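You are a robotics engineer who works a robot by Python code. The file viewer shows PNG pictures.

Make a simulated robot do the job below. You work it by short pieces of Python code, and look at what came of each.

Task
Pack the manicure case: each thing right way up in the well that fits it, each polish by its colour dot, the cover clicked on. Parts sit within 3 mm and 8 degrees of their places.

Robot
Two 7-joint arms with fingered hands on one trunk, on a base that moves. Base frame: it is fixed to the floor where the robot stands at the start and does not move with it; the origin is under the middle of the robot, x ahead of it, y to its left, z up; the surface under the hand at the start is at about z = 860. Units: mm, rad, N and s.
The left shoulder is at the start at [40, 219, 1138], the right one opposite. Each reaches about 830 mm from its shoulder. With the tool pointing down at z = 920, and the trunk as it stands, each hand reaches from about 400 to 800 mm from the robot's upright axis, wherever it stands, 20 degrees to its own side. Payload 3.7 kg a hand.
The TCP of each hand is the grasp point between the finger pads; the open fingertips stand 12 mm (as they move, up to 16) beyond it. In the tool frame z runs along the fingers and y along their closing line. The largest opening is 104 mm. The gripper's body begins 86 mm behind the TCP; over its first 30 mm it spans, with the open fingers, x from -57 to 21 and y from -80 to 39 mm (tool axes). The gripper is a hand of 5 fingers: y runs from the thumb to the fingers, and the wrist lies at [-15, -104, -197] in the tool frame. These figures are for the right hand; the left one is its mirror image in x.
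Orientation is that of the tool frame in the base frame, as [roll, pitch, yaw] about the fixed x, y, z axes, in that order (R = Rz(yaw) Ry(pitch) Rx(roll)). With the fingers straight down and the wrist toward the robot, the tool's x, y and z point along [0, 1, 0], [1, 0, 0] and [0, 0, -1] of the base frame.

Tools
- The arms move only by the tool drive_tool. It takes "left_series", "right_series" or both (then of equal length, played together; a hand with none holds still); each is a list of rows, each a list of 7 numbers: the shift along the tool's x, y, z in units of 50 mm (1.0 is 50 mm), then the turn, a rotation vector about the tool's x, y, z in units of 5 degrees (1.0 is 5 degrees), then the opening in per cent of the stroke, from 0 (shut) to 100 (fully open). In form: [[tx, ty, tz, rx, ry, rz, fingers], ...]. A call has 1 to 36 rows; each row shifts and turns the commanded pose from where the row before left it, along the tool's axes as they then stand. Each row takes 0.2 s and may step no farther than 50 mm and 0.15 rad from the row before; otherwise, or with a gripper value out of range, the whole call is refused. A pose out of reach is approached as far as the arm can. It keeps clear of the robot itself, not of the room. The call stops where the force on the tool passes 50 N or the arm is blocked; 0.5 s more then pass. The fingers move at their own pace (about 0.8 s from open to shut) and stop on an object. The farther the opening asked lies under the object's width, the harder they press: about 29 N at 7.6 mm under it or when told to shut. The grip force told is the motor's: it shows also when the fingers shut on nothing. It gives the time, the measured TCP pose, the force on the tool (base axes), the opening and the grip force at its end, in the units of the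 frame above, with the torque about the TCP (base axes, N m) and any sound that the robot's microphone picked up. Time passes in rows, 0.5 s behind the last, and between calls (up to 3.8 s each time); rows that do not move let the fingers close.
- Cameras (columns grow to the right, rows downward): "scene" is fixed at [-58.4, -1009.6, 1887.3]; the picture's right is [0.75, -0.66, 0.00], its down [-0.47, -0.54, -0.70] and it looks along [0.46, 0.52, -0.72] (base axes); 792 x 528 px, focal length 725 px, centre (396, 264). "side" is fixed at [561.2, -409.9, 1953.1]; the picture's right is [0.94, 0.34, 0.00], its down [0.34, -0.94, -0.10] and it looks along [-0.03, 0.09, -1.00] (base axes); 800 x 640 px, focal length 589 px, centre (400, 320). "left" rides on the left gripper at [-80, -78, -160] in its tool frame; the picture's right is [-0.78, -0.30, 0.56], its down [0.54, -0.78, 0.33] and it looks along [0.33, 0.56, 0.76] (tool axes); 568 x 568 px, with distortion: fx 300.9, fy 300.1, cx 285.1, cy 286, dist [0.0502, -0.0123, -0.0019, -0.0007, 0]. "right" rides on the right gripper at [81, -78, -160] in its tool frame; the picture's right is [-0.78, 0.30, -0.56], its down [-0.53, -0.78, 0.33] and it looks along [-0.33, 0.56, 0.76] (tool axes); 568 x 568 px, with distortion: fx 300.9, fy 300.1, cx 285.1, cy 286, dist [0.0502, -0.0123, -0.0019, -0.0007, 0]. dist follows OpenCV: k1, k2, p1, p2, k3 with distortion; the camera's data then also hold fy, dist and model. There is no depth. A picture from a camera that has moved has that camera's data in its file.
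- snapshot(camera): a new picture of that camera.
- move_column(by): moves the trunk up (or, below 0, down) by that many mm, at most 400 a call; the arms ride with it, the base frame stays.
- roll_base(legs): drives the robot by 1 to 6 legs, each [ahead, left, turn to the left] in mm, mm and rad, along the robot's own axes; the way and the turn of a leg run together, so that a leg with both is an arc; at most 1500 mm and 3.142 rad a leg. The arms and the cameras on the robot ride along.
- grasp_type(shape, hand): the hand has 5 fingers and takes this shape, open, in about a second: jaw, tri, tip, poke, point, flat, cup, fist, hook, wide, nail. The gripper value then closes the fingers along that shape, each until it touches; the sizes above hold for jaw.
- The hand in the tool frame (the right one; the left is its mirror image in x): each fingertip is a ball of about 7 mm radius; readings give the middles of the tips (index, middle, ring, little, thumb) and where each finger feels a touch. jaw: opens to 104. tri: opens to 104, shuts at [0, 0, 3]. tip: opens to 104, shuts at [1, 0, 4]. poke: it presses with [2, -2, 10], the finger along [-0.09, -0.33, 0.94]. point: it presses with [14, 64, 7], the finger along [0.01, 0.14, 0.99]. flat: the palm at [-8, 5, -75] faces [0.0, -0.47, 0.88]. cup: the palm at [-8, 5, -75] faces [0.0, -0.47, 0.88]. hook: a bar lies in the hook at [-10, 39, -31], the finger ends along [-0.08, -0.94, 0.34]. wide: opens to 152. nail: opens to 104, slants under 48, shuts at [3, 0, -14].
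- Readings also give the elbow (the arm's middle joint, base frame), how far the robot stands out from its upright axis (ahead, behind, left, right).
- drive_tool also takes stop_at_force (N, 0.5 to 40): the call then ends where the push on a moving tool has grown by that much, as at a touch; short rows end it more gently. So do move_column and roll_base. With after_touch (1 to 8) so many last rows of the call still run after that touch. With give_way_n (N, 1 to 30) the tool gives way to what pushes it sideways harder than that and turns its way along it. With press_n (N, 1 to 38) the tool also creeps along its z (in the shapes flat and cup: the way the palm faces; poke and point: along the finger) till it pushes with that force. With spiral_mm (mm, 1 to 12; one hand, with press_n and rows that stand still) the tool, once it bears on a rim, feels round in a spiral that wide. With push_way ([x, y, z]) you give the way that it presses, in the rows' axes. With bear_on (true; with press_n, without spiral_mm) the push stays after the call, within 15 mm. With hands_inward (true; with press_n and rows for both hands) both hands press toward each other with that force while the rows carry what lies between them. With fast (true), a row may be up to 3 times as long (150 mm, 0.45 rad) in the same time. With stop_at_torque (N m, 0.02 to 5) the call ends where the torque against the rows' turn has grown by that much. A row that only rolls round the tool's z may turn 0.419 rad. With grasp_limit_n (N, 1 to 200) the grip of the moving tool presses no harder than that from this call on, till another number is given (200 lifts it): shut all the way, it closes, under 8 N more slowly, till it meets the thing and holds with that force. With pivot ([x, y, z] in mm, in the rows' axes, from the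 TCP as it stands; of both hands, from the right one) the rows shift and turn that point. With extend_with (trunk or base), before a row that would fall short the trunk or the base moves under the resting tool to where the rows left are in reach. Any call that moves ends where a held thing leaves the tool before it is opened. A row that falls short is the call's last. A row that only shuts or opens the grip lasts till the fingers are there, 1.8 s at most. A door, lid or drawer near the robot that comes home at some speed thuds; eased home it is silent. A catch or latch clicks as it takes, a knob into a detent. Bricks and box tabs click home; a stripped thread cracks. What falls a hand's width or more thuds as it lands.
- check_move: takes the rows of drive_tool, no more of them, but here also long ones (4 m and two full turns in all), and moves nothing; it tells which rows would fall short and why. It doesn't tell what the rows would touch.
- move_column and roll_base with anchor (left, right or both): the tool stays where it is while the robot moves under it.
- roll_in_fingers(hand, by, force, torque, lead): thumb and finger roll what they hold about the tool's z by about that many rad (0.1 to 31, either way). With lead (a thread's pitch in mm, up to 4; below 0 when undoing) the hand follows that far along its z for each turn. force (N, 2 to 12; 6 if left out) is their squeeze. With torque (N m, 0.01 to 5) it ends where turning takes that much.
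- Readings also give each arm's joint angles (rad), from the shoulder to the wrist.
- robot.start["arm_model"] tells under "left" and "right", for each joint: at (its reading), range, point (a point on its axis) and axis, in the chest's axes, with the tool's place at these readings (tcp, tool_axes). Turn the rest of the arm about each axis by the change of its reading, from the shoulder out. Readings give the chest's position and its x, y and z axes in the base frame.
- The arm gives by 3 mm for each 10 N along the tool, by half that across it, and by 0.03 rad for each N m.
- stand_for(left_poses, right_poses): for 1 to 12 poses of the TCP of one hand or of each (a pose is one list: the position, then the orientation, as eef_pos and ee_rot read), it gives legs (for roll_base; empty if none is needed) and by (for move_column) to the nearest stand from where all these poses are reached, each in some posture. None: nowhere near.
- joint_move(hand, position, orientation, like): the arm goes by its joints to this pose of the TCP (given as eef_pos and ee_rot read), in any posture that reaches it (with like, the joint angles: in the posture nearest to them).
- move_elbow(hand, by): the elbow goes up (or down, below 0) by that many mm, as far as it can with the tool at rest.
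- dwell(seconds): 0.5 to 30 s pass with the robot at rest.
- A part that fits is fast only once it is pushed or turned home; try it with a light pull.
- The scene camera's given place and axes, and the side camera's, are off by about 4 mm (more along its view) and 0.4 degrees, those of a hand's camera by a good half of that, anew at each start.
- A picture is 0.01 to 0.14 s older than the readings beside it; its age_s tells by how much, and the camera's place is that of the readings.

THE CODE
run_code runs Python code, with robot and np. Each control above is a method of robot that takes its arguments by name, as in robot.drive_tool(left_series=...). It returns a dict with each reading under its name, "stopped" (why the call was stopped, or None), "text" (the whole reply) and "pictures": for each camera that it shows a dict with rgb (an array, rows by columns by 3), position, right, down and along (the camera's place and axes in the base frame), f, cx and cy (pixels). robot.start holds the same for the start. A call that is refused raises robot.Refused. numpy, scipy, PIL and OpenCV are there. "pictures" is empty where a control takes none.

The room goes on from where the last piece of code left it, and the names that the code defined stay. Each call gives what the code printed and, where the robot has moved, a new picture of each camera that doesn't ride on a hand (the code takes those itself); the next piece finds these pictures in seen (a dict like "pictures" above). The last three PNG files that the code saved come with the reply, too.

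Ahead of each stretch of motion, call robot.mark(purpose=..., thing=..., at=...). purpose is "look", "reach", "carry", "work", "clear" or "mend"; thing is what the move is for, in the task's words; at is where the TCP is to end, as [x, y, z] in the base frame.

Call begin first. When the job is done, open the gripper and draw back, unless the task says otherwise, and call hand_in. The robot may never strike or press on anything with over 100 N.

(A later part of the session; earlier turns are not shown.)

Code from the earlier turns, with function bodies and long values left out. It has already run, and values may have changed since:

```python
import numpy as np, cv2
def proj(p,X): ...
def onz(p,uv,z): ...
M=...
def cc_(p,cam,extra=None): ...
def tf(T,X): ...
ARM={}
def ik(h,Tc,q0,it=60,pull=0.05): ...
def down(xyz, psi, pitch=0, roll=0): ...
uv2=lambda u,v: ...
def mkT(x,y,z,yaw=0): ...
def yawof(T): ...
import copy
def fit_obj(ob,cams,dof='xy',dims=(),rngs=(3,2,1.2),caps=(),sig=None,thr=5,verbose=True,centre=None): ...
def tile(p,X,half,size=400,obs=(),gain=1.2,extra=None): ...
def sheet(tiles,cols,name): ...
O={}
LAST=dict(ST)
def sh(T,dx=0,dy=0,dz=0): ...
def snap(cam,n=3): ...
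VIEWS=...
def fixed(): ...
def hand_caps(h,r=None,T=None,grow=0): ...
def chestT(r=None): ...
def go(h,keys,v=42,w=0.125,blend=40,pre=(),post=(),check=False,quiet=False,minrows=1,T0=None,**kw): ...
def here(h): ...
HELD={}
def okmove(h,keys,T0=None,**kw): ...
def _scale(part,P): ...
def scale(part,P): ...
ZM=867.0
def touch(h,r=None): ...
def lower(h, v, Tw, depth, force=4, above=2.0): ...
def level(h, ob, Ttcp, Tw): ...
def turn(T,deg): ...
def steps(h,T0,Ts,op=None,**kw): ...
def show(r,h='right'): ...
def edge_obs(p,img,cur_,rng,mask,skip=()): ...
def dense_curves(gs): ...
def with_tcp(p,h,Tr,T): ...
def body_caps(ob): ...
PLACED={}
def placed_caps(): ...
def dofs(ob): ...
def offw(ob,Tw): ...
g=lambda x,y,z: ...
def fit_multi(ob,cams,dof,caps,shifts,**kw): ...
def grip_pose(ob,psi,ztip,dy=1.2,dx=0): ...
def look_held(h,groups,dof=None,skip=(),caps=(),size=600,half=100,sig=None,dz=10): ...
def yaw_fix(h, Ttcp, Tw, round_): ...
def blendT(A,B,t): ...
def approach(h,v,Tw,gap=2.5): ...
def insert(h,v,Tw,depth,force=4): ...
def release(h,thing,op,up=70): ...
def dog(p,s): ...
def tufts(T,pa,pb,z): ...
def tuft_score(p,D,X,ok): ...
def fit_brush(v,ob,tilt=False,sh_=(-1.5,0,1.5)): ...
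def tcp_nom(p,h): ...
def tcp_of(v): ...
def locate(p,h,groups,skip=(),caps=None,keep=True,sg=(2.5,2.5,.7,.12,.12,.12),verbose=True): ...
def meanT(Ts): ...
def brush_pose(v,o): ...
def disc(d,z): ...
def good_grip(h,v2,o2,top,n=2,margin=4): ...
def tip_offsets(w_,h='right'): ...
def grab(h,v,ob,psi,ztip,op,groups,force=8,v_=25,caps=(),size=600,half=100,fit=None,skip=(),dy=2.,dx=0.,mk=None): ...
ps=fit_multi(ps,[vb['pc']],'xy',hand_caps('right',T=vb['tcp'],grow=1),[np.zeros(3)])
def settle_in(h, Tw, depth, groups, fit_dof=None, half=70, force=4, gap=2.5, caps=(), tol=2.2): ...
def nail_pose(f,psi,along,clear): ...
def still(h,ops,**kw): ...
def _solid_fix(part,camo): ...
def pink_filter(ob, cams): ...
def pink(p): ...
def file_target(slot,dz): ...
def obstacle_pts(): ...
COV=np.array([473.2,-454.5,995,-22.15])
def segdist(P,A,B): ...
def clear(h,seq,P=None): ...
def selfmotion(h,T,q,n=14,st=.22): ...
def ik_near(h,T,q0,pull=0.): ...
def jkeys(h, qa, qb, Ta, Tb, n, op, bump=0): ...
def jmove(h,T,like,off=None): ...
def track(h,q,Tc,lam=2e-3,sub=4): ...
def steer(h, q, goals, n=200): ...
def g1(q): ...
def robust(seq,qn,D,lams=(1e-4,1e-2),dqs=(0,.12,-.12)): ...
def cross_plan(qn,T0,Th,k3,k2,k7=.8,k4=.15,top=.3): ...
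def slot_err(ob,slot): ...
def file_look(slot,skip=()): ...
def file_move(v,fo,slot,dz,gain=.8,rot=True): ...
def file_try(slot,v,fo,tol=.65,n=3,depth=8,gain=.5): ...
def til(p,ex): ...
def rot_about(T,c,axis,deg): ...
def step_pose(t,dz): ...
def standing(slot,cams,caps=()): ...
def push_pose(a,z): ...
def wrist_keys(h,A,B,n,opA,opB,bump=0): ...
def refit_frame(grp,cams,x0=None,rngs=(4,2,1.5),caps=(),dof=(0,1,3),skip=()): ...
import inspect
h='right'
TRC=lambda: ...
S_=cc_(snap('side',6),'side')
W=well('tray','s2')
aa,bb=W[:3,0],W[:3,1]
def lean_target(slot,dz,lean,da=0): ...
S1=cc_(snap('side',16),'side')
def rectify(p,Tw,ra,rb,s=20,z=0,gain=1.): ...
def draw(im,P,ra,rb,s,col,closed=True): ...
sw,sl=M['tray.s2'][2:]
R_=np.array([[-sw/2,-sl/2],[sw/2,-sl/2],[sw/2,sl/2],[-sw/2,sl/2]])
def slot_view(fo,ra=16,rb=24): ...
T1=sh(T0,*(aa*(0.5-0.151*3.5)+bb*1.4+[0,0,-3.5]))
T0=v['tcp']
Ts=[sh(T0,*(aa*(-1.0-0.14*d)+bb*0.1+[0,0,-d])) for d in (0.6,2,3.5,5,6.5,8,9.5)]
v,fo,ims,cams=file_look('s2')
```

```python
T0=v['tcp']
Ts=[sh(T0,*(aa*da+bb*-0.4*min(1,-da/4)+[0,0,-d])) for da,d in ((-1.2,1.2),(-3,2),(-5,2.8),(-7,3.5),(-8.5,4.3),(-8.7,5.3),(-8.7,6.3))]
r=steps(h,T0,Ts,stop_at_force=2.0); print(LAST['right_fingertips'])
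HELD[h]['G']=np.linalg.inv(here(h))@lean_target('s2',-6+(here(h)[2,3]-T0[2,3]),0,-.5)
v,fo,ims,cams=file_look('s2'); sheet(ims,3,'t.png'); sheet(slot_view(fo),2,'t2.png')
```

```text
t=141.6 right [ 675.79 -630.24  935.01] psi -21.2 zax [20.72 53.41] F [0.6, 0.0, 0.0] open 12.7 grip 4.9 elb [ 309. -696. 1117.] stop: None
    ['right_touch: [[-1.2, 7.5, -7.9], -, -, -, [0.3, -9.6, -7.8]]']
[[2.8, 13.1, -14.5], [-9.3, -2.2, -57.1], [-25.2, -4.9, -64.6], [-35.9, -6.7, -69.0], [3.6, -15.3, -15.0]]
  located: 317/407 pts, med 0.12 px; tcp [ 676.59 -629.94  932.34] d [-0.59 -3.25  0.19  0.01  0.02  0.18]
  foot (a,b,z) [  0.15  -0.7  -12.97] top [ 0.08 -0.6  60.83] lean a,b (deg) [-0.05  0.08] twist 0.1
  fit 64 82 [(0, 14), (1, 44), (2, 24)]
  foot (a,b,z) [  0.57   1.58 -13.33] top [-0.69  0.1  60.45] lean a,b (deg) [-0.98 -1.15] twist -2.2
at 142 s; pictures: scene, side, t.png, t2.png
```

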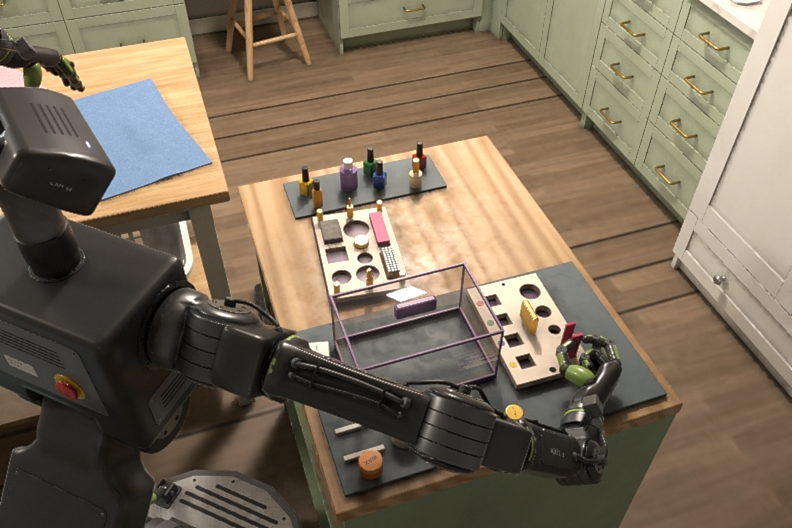

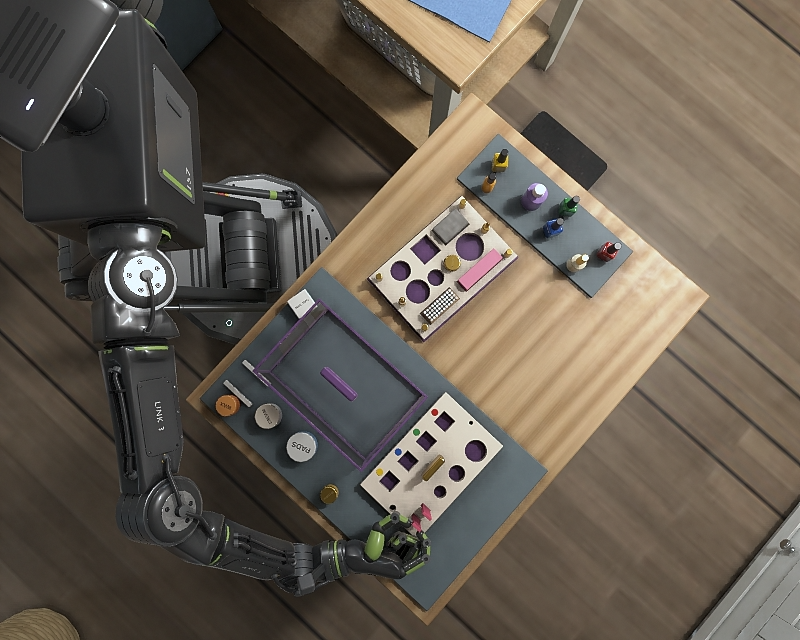

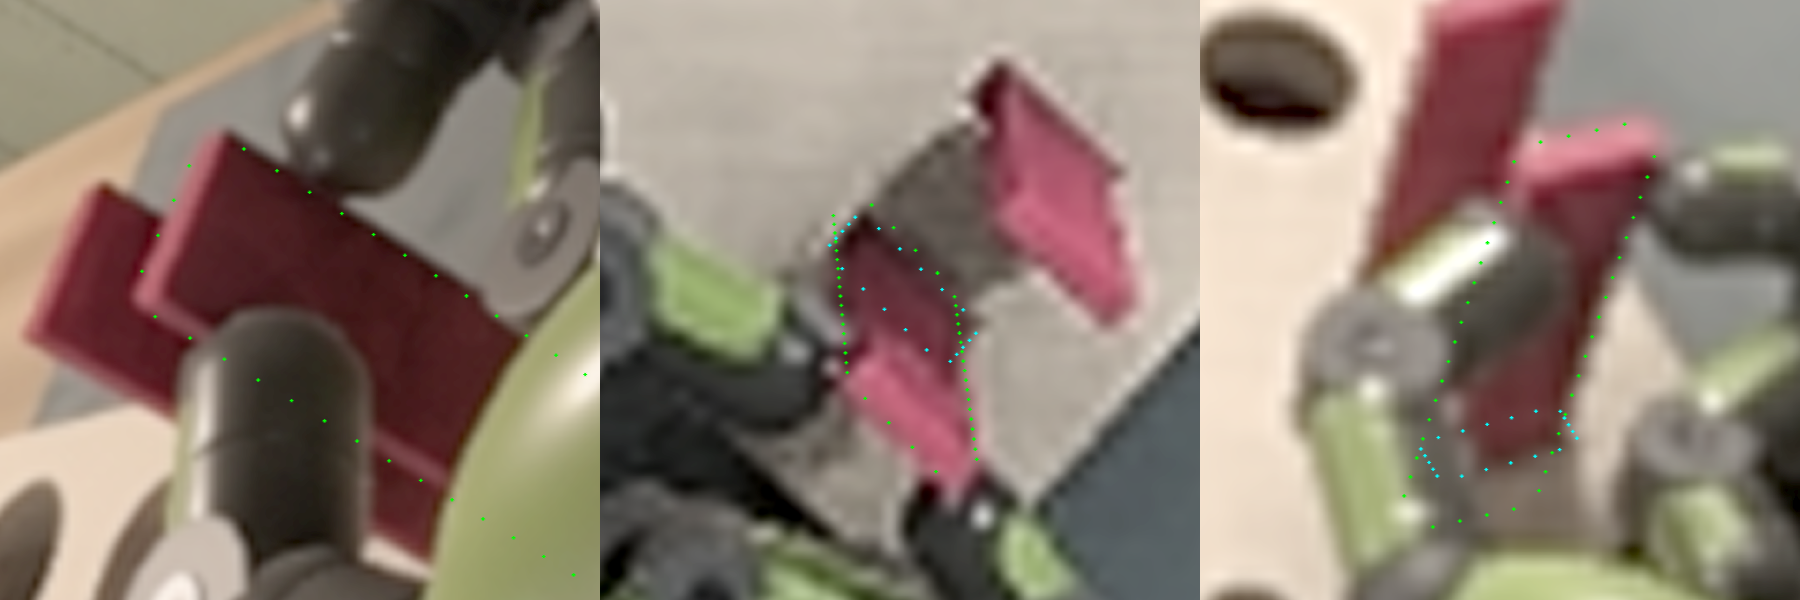

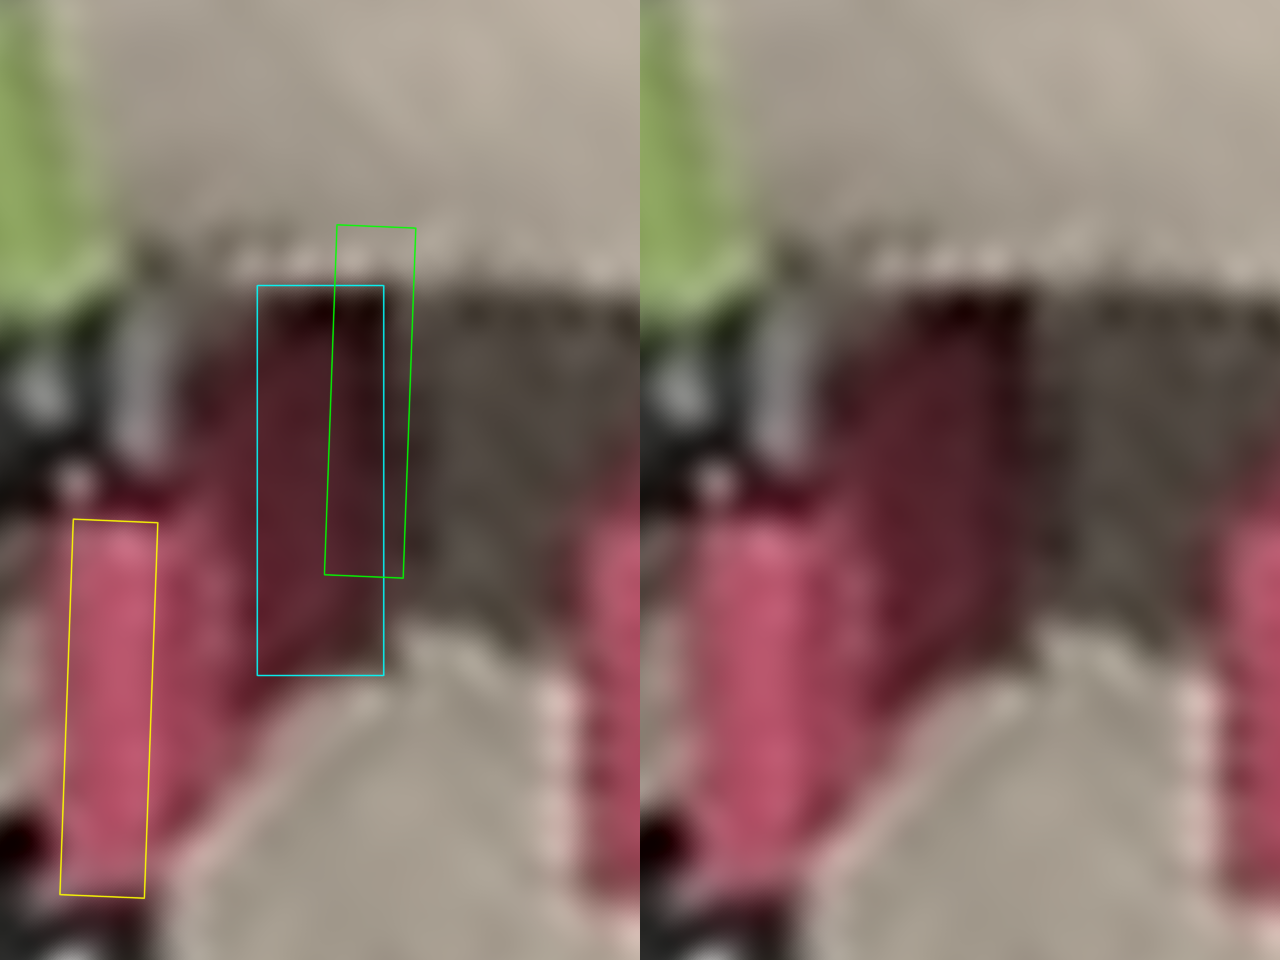

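```python
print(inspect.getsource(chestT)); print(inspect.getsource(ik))
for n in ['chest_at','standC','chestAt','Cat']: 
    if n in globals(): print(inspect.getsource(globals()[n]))
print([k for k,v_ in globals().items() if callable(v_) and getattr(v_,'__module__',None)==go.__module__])
print(chestT().round(3), LAST['robot x, y, heading'], LAST['right_joint angles'], LAST['left_joint angles'])
print({k:LAST[k] for k in LAST if 'trunk' in k or 'stands' in k})
seen_=set()
for v_ in VIEWS:
    r_=v_.get('r')
    if r_ and 'right_fingertips' in r_:
        key=(round(r_['right_opening']),)
        if key in seen_: continue
        seen_.add(key); print(r_['right_opening'],r_['right_fingertips'])
for k in ['potB','pads','cream','wax','tips']: print(k,O[k]['T'][:3,3].round(1),round(yawof(O[k]['T']),1),O[k]['parts'])
for k,o_ in PLACED.items(): print(k,tf(np.linalg.inv(mkT(*M['case'])),o_['T'][:3,3]).round(1),o_['parts'])
print(ps if 'ps' in globals() else None)
```

```text
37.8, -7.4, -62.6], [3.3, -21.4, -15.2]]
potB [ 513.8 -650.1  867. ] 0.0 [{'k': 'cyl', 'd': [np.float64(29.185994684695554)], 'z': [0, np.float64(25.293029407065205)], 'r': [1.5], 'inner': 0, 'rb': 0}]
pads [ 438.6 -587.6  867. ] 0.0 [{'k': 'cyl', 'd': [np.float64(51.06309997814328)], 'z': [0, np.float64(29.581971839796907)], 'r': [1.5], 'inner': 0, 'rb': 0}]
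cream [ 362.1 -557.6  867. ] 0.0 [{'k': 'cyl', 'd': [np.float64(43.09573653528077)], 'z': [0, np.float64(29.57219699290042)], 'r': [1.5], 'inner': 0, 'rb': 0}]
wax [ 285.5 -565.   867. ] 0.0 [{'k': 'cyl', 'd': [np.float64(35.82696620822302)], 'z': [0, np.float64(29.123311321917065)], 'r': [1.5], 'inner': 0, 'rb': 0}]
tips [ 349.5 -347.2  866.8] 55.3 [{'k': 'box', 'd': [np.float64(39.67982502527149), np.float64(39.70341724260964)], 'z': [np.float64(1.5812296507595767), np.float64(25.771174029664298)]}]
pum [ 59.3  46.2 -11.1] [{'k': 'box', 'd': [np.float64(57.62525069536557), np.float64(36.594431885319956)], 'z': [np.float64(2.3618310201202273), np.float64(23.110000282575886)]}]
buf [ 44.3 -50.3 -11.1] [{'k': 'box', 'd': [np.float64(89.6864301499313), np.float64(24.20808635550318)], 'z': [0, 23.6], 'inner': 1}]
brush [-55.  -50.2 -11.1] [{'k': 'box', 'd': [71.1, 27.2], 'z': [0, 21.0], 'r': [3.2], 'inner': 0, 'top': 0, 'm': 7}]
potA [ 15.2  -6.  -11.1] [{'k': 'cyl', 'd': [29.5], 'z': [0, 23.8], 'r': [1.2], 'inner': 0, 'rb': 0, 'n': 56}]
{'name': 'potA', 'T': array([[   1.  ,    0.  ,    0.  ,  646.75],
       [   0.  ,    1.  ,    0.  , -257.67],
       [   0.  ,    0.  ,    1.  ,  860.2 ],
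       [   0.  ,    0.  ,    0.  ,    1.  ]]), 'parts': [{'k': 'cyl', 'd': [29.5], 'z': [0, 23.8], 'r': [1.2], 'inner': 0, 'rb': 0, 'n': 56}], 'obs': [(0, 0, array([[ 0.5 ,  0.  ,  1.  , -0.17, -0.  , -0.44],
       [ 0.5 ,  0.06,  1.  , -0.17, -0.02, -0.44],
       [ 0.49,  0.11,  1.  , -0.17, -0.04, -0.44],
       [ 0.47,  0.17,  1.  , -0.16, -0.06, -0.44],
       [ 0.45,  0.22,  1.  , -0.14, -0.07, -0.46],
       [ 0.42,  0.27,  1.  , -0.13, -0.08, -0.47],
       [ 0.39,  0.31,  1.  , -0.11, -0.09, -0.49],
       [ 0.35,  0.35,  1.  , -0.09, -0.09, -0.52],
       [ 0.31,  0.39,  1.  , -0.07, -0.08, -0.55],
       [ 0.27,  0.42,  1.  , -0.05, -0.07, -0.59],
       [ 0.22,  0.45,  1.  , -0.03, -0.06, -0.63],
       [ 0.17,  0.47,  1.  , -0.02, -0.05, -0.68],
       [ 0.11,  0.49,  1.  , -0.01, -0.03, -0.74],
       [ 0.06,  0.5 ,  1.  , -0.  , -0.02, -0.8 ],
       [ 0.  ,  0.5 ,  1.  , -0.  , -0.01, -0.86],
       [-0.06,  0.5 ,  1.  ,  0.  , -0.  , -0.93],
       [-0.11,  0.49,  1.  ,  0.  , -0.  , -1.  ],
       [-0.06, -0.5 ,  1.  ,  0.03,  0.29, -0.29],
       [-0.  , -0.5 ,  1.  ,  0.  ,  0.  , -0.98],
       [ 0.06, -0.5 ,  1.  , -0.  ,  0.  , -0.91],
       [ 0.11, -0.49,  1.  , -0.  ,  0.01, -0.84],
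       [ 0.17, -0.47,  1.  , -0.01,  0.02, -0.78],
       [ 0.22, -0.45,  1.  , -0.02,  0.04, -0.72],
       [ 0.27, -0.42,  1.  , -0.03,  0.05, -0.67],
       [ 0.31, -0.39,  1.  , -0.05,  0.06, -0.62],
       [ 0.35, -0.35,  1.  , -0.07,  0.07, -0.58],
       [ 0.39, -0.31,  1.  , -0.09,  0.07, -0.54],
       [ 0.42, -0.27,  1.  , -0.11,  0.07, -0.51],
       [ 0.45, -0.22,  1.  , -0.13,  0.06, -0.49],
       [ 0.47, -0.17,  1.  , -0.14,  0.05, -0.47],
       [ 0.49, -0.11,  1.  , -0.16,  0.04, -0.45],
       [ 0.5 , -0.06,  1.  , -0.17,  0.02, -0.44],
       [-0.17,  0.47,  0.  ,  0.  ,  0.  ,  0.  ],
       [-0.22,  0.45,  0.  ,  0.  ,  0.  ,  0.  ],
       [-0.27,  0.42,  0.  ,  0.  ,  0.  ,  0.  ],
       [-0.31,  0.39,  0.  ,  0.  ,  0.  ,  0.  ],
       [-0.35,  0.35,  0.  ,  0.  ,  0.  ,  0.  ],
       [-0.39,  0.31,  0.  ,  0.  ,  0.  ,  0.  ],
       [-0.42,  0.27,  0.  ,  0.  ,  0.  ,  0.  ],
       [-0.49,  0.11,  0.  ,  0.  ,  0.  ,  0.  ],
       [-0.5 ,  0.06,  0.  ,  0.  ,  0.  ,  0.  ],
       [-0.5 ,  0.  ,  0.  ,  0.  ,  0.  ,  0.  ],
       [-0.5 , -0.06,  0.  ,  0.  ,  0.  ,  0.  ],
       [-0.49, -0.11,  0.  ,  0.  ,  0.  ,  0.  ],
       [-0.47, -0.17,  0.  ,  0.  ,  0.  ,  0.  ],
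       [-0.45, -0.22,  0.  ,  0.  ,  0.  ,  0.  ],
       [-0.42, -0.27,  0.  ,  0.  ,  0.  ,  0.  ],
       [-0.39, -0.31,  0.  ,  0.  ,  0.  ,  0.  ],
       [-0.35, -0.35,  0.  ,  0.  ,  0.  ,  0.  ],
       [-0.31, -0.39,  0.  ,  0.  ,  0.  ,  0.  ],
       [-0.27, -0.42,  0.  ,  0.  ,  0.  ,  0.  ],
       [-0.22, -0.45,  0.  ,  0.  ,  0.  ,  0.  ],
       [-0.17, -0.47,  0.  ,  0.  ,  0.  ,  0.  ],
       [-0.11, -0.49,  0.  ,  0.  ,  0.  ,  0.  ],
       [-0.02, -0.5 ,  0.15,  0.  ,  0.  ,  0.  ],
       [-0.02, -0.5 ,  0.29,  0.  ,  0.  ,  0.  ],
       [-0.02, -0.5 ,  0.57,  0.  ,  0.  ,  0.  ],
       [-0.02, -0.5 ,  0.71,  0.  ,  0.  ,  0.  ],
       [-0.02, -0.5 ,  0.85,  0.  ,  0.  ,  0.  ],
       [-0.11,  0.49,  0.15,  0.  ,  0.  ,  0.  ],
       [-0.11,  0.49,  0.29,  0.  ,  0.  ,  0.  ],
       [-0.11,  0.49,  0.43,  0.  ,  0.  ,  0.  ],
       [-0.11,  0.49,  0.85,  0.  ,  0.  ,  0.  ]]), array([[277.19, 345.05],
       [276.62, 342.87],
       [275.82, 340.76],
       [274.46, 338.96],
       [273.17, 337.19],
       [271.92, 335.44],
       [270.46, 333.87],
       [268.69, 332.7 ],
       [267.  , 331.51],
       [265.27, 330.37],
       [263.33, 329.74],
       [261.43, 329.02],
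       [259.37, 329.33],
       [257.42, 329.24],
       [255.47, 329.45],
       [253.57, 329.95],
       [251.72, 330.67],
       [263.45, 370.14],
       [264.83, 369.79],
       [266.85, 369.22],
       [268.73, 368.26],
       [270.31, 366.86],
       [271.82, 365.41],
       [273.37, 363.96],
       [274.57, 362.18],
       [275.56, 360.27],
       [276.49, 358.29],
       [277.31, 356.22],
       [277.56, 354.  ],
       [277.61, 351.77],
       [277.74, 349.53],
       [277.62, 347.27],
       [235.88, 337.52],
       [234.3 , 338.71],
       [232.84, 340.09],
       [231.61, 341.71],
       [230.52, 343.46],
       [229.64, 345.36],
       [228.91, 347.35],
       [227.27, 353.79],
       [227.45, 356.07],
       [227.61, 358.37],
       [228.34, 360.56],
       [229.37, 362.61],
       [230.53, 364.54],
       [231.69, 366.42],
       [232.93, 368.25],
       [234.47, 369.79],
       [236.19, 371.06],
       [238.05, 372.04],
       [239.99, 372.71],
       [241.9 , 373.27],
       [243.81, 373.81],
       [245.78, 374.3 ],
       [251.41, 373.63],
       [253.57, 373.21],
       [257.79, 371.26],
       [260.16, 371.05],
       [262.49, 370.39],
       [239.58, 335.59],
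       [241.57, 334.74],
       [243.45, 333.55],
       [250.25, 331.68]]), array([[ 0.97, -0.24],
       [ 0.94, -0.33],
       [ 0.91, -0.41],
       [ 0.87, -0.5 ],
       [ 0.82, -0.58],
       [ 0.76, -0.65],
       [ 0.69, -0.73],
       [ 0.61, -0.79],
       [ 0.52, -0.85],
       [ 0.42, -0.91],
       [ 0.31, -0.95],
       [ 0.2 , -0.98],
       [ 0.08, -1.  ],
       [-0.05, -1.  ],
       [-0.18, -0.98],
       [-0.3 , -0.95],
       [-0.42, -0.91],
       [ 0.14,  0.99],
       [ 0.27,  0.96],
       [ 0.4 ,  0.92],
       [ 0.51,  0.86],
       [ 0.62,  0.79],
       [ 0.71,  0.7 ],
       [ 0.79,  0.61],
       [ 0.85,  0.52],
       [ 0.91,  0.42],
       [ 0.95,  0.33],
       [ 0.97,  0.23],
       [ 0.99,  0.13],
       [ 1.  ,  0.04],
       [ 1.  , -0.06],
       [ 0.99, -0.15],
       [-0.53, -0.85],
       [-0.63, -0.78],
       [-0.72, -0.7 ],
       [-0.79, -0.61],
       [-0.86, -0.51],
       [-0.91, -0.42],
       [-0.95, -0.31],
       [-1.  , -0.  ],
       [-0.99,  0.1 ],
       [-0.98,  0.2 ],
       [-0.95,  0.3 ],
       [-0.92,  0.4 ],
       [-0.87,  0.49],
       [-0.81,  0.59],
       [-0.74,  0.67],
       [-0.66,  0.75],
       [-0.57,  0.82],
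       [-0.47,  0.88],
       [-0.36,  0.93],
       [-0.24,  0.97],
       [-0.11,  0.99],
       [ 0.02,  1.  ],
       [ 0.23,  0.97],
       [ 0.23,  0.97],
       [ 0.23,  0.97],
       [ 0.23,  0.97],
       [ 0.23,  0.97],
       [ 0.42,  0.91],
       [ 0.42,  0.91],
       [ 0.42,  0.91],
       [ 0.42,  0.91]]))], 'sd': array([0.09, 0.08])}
at 142 s; pictures: none, as the robot has not moved
```

```python
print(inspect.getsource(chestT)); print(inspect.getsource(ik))
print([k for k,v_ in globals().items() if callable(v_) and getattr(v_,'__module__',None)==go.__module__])
print(chestT().round(3), LAST['robot x, y, heading'], LAST['right_joint angles'], LAST['left_joint angles'])
print({k:LAST[k] for k in LAST if 'trunk' in k or 'stands' in k})
seen_=set()
for v_ in VIEWS:
    r_=v_.get('r')
    if r_ and 'right_fingertips' in r_:
        key=(round(r_['right_opening']),)
        if key in seen_: continue
        seen_.add(key); print(r_['right_opening'],r_['right_fingertips'])
```

```text
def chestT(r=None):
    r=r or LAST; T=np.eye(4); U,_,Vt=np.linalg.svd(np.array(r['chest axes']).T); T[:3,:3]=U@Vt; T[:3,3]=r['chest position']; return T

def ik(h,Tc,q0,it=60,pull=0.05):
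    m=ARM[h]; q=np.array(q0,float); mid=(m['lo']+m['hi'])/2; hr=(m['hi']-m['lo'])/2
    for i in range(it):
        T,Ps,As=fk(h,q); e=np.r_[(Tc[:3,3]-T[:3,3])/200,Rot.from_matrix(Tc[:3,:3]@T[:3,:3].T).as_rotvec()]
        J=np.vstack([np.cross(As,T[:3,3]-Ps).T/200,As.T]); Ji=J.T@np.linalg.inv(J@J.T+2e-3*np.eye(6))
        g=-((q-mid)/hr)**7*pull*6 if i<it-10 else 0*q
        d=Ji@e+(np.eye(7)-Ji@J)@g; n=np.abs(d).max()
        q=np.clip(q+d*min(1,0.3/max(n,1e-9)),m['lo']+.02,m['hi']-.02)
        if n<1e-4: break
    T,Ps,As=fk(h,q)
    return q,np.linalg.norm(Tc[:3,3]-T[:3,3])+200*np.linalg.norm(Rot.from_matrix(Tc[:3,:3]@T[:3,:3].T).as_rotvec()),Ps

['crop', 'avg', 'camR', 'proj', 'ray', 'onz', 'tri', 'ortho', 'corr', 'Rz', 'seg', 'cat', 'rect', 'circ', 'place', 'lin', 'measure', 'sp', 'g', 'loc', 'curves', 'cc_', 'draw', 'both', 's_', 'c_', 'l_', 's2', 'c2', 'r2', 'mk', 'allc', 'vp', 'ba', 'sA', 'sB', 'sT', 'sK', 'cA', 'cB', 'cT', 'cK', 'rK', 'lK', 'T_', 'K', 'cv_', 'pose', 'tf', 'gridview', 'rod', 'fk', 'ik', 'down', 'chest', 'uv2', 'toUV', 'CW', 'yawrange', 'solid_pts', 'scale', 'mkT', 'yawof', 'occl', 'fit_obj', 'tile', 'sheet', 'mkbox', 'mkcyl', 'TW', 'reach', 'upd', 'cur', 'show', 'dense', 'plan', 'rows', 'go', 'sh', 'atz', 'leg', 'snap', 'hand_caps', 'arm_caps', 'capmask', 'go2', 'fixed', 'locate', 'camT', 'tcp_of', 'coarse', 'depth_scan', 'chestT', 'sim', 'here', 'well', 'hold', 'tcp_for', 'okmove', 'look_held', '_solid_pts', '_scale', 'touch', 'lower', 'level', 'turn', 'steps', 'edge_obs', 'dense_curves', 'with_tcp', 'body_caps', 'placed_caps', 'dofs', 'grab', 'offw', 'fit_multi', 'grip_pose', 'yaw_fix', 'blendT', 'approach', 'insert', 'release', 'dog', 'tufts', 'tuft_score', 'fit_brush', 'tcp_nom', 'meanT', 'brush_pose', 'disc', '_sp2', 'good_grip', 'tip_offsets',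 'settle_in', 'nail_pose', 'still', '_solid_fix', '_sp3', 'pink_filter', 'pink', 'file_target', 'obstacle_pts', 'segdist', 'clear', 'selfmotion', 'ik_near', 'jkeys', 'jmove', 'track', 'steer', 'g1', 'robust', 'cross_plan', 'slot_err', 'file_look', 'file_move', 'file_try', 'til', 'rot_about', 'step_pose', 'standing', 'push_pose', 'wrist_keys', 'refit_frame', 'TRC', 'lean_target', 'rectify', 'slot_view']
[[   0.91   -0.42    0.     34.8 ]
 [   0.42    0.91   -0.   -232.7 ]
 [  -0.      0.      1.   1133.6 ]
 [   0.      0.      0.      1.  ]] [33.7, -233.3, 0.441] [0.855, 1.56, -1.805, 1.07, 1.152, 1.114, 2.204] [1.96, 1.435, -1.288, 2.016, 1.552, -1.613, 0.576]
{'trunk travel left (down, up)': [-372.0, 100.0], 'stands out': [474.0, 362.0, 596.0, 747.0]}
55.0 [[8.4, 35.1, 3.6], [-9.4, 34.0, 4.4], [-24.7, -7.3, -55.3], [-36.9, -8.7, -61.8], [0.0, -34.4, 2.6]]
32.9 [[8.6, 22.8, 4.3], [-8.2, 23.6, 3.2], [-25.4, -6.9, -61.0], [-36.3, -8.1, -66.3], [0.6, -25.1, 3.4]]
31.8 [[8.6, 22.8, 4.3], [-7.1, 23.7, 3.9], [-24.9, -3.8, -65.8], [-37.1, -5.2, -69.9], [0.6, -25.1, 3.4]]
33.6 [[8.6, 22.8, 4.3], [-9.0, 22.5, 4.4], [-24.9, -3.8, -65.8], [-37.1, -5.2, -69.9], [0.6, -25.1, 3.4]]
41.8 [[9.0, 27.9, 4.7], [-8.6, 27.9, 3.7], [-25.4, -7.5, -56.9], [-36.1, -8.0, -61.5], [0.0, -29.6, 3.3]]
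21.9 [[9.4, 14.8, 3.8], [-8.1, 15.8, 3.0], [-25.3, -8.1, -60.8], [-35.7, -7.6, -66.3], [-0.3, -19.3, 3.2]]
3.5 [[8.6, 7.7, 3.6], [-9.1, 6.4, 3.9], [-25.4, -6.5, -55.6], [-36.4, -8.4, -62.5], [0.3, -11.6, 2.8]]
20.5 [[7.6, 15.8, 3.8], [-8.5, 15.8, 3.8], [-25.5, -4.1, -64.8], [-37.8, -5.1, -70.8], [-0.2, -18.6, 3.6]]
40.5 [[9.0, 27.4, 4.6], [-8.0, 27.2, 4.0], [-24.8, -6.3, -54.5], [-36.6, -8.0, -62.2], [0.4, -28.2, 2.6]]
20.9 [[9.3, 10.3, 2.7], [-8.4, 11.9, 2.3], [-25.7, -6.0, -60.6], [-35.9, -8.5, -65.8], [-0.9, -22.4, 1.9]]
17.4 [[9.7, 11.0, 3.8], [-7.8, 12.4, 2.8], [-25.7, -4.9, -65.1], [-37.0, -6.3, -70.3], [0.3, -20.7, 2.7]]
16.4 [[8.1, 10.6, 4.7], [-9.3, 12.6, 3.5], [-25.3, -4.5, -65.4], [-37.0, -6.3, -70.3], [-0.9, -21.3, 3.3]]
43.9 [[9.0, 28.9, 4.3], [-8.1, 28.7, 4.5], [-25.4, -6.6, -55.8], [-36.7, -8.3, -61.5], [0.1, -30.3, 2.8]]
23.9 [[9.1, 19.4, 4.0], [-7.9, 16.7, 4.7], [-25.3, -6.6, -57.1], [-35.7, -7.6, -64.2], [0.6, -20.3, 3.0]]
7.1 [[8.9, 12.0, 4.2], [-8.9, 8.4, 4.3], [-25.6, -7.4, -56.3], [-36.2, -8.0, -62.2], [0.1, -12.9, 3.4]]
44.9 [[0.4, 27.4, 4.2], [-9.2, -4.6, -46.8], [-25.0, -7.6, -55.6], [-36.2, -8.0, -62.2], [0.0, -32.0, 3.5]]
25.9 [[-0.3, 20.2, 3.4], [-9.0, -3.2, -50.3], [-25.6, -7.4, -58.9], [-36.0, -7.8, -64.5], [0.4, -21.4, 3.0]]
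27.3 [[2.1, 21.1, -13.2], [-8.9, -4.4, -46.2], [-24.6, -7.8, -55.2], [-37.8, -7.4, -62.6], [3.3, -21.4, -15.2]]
at 142 s; pictures: none, as the robot has not moved
```

```python
def CH(x,y,hd,z=1134): return mkT(x,y,z,hd)
SB=(*uv2(120,-30)[:2],-20); print(SB)
def branch(h,C,T,sgn,elb=None):
    out=[]; Ci=np.linalg.inv(C)
    for q0 in ([1.1,1.7,-.6,1.9,1.6,-1.5,.6],[1.1,1.7,-1.2,1.5,1.6,-1.2,-1.5],[.9,1.7,-1.2,1.3,-.7,1.3,1.5],[.9,1.7,-1.0,1.8,-1.5,1.4,2.8],[.9,1.7,-1.0,1.8,-1.5,1.4,-2.5],[.9,1.7,-1.0,1.8,-1.5,1.4,0]):
        if np.sign(q0[5])!=sgn: continue
        q,e,Ps=ik(h,Ci@T,np.array(q0),60,0.)
        if e<1.5 and np.sign(q[5])==sgn: out.append((np.minimum(q-ARM[h]['lo'],ARM[h]['hi']-q).min(),q,tf(C,Ps[3])))
    return max(out,key=lambda a:a[0]) if out else None
C=CH(*SB)
for nm,xyz,psis in (('potB',(514,-650,885),(-22,10,40)),('pads',(438,-588,890),(-22,0)),('cream',(362,-558,890),(-22,0)),('wax',(285,-565,890),(-22,0)),('case',(568,-191,905),(-28,13,37,87)),('tray',(669,-538,915),(-23,))):
    for ps_ in psis:
        for sg_ in (-1,1):
            b=branch('right',C,down(xyz,ps_),sg_)
            print(nm,ps_,sg_,None if b is None else (round(b[0],2),b[1].round(2),b[2].round()))
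```

```text
(np.float64(99.79476314579634), np.float64(-73.08218147178155), -20)
potB -22 -1 (np.float64(1.0), array([ 1.17,  1.07, -1.15,  1.43,  1.12, -1.  ,  0.43]), array([ 119., -598., 1077.]))
potB -22 1 (np.float64(0.27), array([ 1.11,  1.05, -1.06,  1.43, -2.05,  1.03, -2.73]), array([ 120., -596., 1067.]))
potB 10 -1 (np.float64(0.97), array([ 1.17,  1.02, -1.09,  1.18,  1.62, -1.03, -0.49]), array([ 134., -594., 1073.]))
potB 10 1 (np.float64(0.35), array([ 1.05,  0.97, -0.85,  1.18, -1.65,  1.12,  2.65]), array([ 138., -588., 1051.]))
potB 40 -1 (np.float64(0.62), array([ 1.26,  0.82, -1.02,  0.74,  1.8 , -1.39, -1.23]), array([ 195., -573., 1075.]))
potB 40 1 (np.float64(0.62), array([ 1.25,  0.82, -1.01,  0.74, -1.35,  1.39,  1.91]), array([ 195., -573., 1074.]))
pads -22 -1 (np.float64(0.62), array([ 1.11,  1.31, -1.19,  1.9 ,  1.03, -1.03,  0.72]), array([  45., -606., 1098.]))
pads -22 1 (np.float64(0.55), array([ 0.96,  1.29, -1.02,  1.9 , -2.12,  1.06, -2.45]), array([  45., -604., 1085.]))
pads 0 -1 (np.float64(0.74), array([ 1.11,  1.33, -1.19,  1.78,  1.4 , -0.89,  0.1 ]), array([  40., -606., 1101.]))
pads 0 1 None
cream -22 -1 (np.float64(0.32), array([ 1.08,  1.56, -1.26,  2.19,  0.99, -0.96,  0.86]), array([ -24., -597., 1130.]))
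cream -22 1 (np.float64(0.32), array([ 0.82,  1.55, -0.99,  2.19, -2.15,  0.96, -2.29]), array([ -24., -596., 1128.]))
cream 0 -1 (np.float64(0.44), array([ 1.08,  1.58, -1.25,  2.07,  1.37, -0.78,  0.2 ]), array([ -31., -594., 1134.]))
cream 0 1 (np.float64(0.06), array([ 0.9 ,  1.59, -1.07,  2.07, -1.77,  0.77, -2.94]), array([ -31., -594., 1135.]))
wax -22 -1 (np.float64(0.19), array([ 1.09,  1.84, -1.37,  2.32,  1.02, -0.77,  0.78]), array([ -98., -563., 1170.]))
wax -22 1 (np.float64(0.19), array([ 0.68,  1.89, -1.05,  2.32, -2.16,  0.65, -2.25]), array([ -85., -563., 1207.]))
wax 0 -1 (np.float64(0.33), array([ 1.05,  1.86, -1.34,  2.19,  1.53, -0.63,  0.01]), array([ -99., -562., 1174.]))
wax 0 1 (np.float64(0.02), array([ 0.09,  2.11, -0.71,  2.19, -1.25,  0.16,  2.98]), array([ -32., -553., 1288.]))
case -28 -1 (np.float64(0.17), array([ 1.21,  0.11, -1.29,  1.72,  0.57, -1.83,  1.47]), array([ 338., -408., 1029.]))
case -28 1 (np.float64(0.3), array([ 1.4 ,  0.14, -1.49,  1.72, -2.38,  1.71, -1.51]), array([ 347., -422., 1083.]))
case 13 -1 (np.float64(0.63), array([ 1.21,  0.31, -1.25,  1.79,  0.81, -1.38,  0.79]), array([ 308., -464., 1032.]))
case 13 1 (np.float64(0.51), array([ 1.18,  0.3 , -1.22,  1.79, -2.35,  1.4 , -2.37]), array([ 307., -461., 1024.]))
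case 37 -1 (np.float64(0.76), array([ 1.21,  0.35, -1.21,  1.7 ,  1.1 , -1.2 ,  0.26]), array([ 300., -476., 1034.]))
case 37 1 (np.float64(0.09), array([ 1.16,  0.34, -1.15,  1.7 , -2.08,  1.24, -2.91]), array([ 299., -470., 1022.]))
case 87 -1 (np.float64(0.6), array([ 1.25,  0.21, -1.14,  1.26,  1.67, -1.4 , -0.92]), array([ 328., -439., 1044.]))
case 87 1 (np.float64(0.62), array([ 1.26,  0.22, -1.17,  1.26, -1.45,  1.38,  2.22]), array([ 328., -441., 1048.]))
tray -23 -1 (np.float64(0.85), array([ 1.32,  0.51, -1.13,  1.03,  0.91, -1.16,  0.53]), array([ 276., -518., 1074.]))
tray -23 1 (np.float64(0.42), array([ 1.36,  0.53, -1.2 ,  1.03, -2.19,  1.13, -2.59]), array([ 275., -521., 1083.]))
at 142 s; pictures: none, as the robot has not moved
```

```python
Sc,Cc=fixed()
def fake(op,shape='tip'):
    y=op/2+7.5
    if shape=='tip': t=[[0.4,y,4],[-9.2,-4.6,-47],[-25,-7.6,-55.6],[-36.2,-8,-62.2],[0,-y,3.3]]
    elif shape=='tri': t=[[8.7,y,4],[-8.6,y,4],[-25,-7.6,-55.6],[-36.2,-8,-62.2],[0,-y,3.3]]
    else: t=[[6,y,3.5],[-11,y,4],[-27.5,y,0],[-42.5,y+1,-14],[0,-y,3]]
    t=np.array(t,float); return {'right_fingertips':t,'left_fingertips':t*[-1,1,1]}
def hpts(h,T,op,shape='tip'):
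    m=np.array([1 if h=='right' else -1,1,1]); cs=hand_caps(h,r=fake(op,shape),T=T)+[(tf(T,np.array([81,-78,-160])*m),tf(T,np.array([88,-84,-172])*m),24),(tf(T,np.array([88,-84,-172])*m),tf(T,np.array([-15,-104,-197])*m),18)]
    P=np.concatenate([np.linspace(a,b,7) for a,b,_ in cs]); R=np.repeat([c[2] for c in cs],7); return P,R
def sdf(P,pr):
    k,T,d,z0,z1=pr; Q=tf(np.linalg.inv(T),P); dz=np.abs(Q[:,2]-(z0+z1)/2)-(z1-z0)/2
    D=np.c_[np.hypot(Q[:,0],Q[:,1])-d[0]/2,dz] if k=='cyl' else np.c_[np.abs(Q[:,0])-d[0]/2,np.abs(Q[:,1])-d[1]/2,dz]
    return np.linalg.norm(np.maximum(D,0),axis=1)+np.minimum(D.max(1),0)
def prim(ob):
    pa=ob['parts'][0]; return (pa['k'],ob['T'],pa['d'],0,max(q['z'][1] for q in ob['parts']))
def hclear(h,T,op,obs,shape='tip'):
    P,R=hpts(h,T,op,shape); d={k:(sdf(P,pr)-R).min() for k,pr in obs.items()}; k=min(d,key=d.get); return round(float(d[k]),1),k
Tc_=mkT(*M['case'])
FIX={'cover':('box',mkT(COV[0],COV[1],ZM,COV[3]),[244,164],0,COV[2]-ZM),'chandle':('box',mkT(*COV),[66,15],0,20)}
for a in (-103.4,103.4):
    for b in (-62,62): FIX['post%+d%+d'%(a,b)]=('cyl',Tc_@mkT(a,b,0),[11],0,26.8)
FIX['pinthin']=('cyl',Tc_@mkT(103.6,0,0),[11],0,47); FIX['pinthick']=('cyl',Tc_@mkT(-102.3,0,0),[14],0,47)
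print(COV)
ims=[]
for k in ['potB','pads','cream','wax']:
    o=copy.deepcopy(O[k]); o['name']=k; o['parts'][0]['n']=48
    o=fit_obj(o,[Sc,Cc],'xy',dims=[(0,'d',0),(0,'z',1)],rngs=(3,2,1.2)); O[k]=o
    ims+=[tile(Sc,o['T'][:3,3]+[0,0,14],24,400,[o]),tile(Cc,o['T'][:3,3]+[0,0,14],24,400,[o])]
o=fit_obj(O['tips'],[Sc,Cc],'xyw',rngs=(3,2,1.2)); ims+=[tile(Sc,o['T'][:3,3]+[0,0,14],34,400,[o]),tile(Cc,o['T'][:3,3]+[0,0,14],34,400,[o])]
sheet(ims,4,'t.png')
```

```text
[ 473.2  -454.5   995.    -22.15]
potB pos [ 514.32 -648.67  867.  ] yaw 0.0 tilt [0. 0.] d [0.51 1.43] dims [29.17 25.56] sd [0.15 0.14] [(0, 55, 0.19), (1, 57, 0.28)]
pads pos [ 439.16 -586.37  867.  ] yaw 0.0 tilt [0. 0.] d [0.58 1.28] dims [50.8  30.15] sd [0.15 0.13] [(0, 55, 0.15), (1, 55, 0.2)]
cream pos [ 362.94 -556.4   867.  ] yaw 0.0 tilt [0. 0.] d [0.82 1.22] dims [42.94 30.21] sd [0.13 0.12] [(0, 60, 0.14), (1, 59, 0.27)]
wax pos [ 286.43 -563.68  867.  ] yaw 0.0 tilt [0. 0.] d [0.95 1.3 ] dims [35.5  30.36] sd [0.12 0.13] [(0, 56, 0.18), (1, 55, 0.13)]
tips pos [ 349.58 -345.65  866.78] yaw 55.3 tilt [0. 0.] d [ 0.06  1.51 -0.01] dims [] sd [0.12 0.13 0.38] [(0, 69, 0.26), (1, 81, 0.15)]
at 142 s; pictures: t.png
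```

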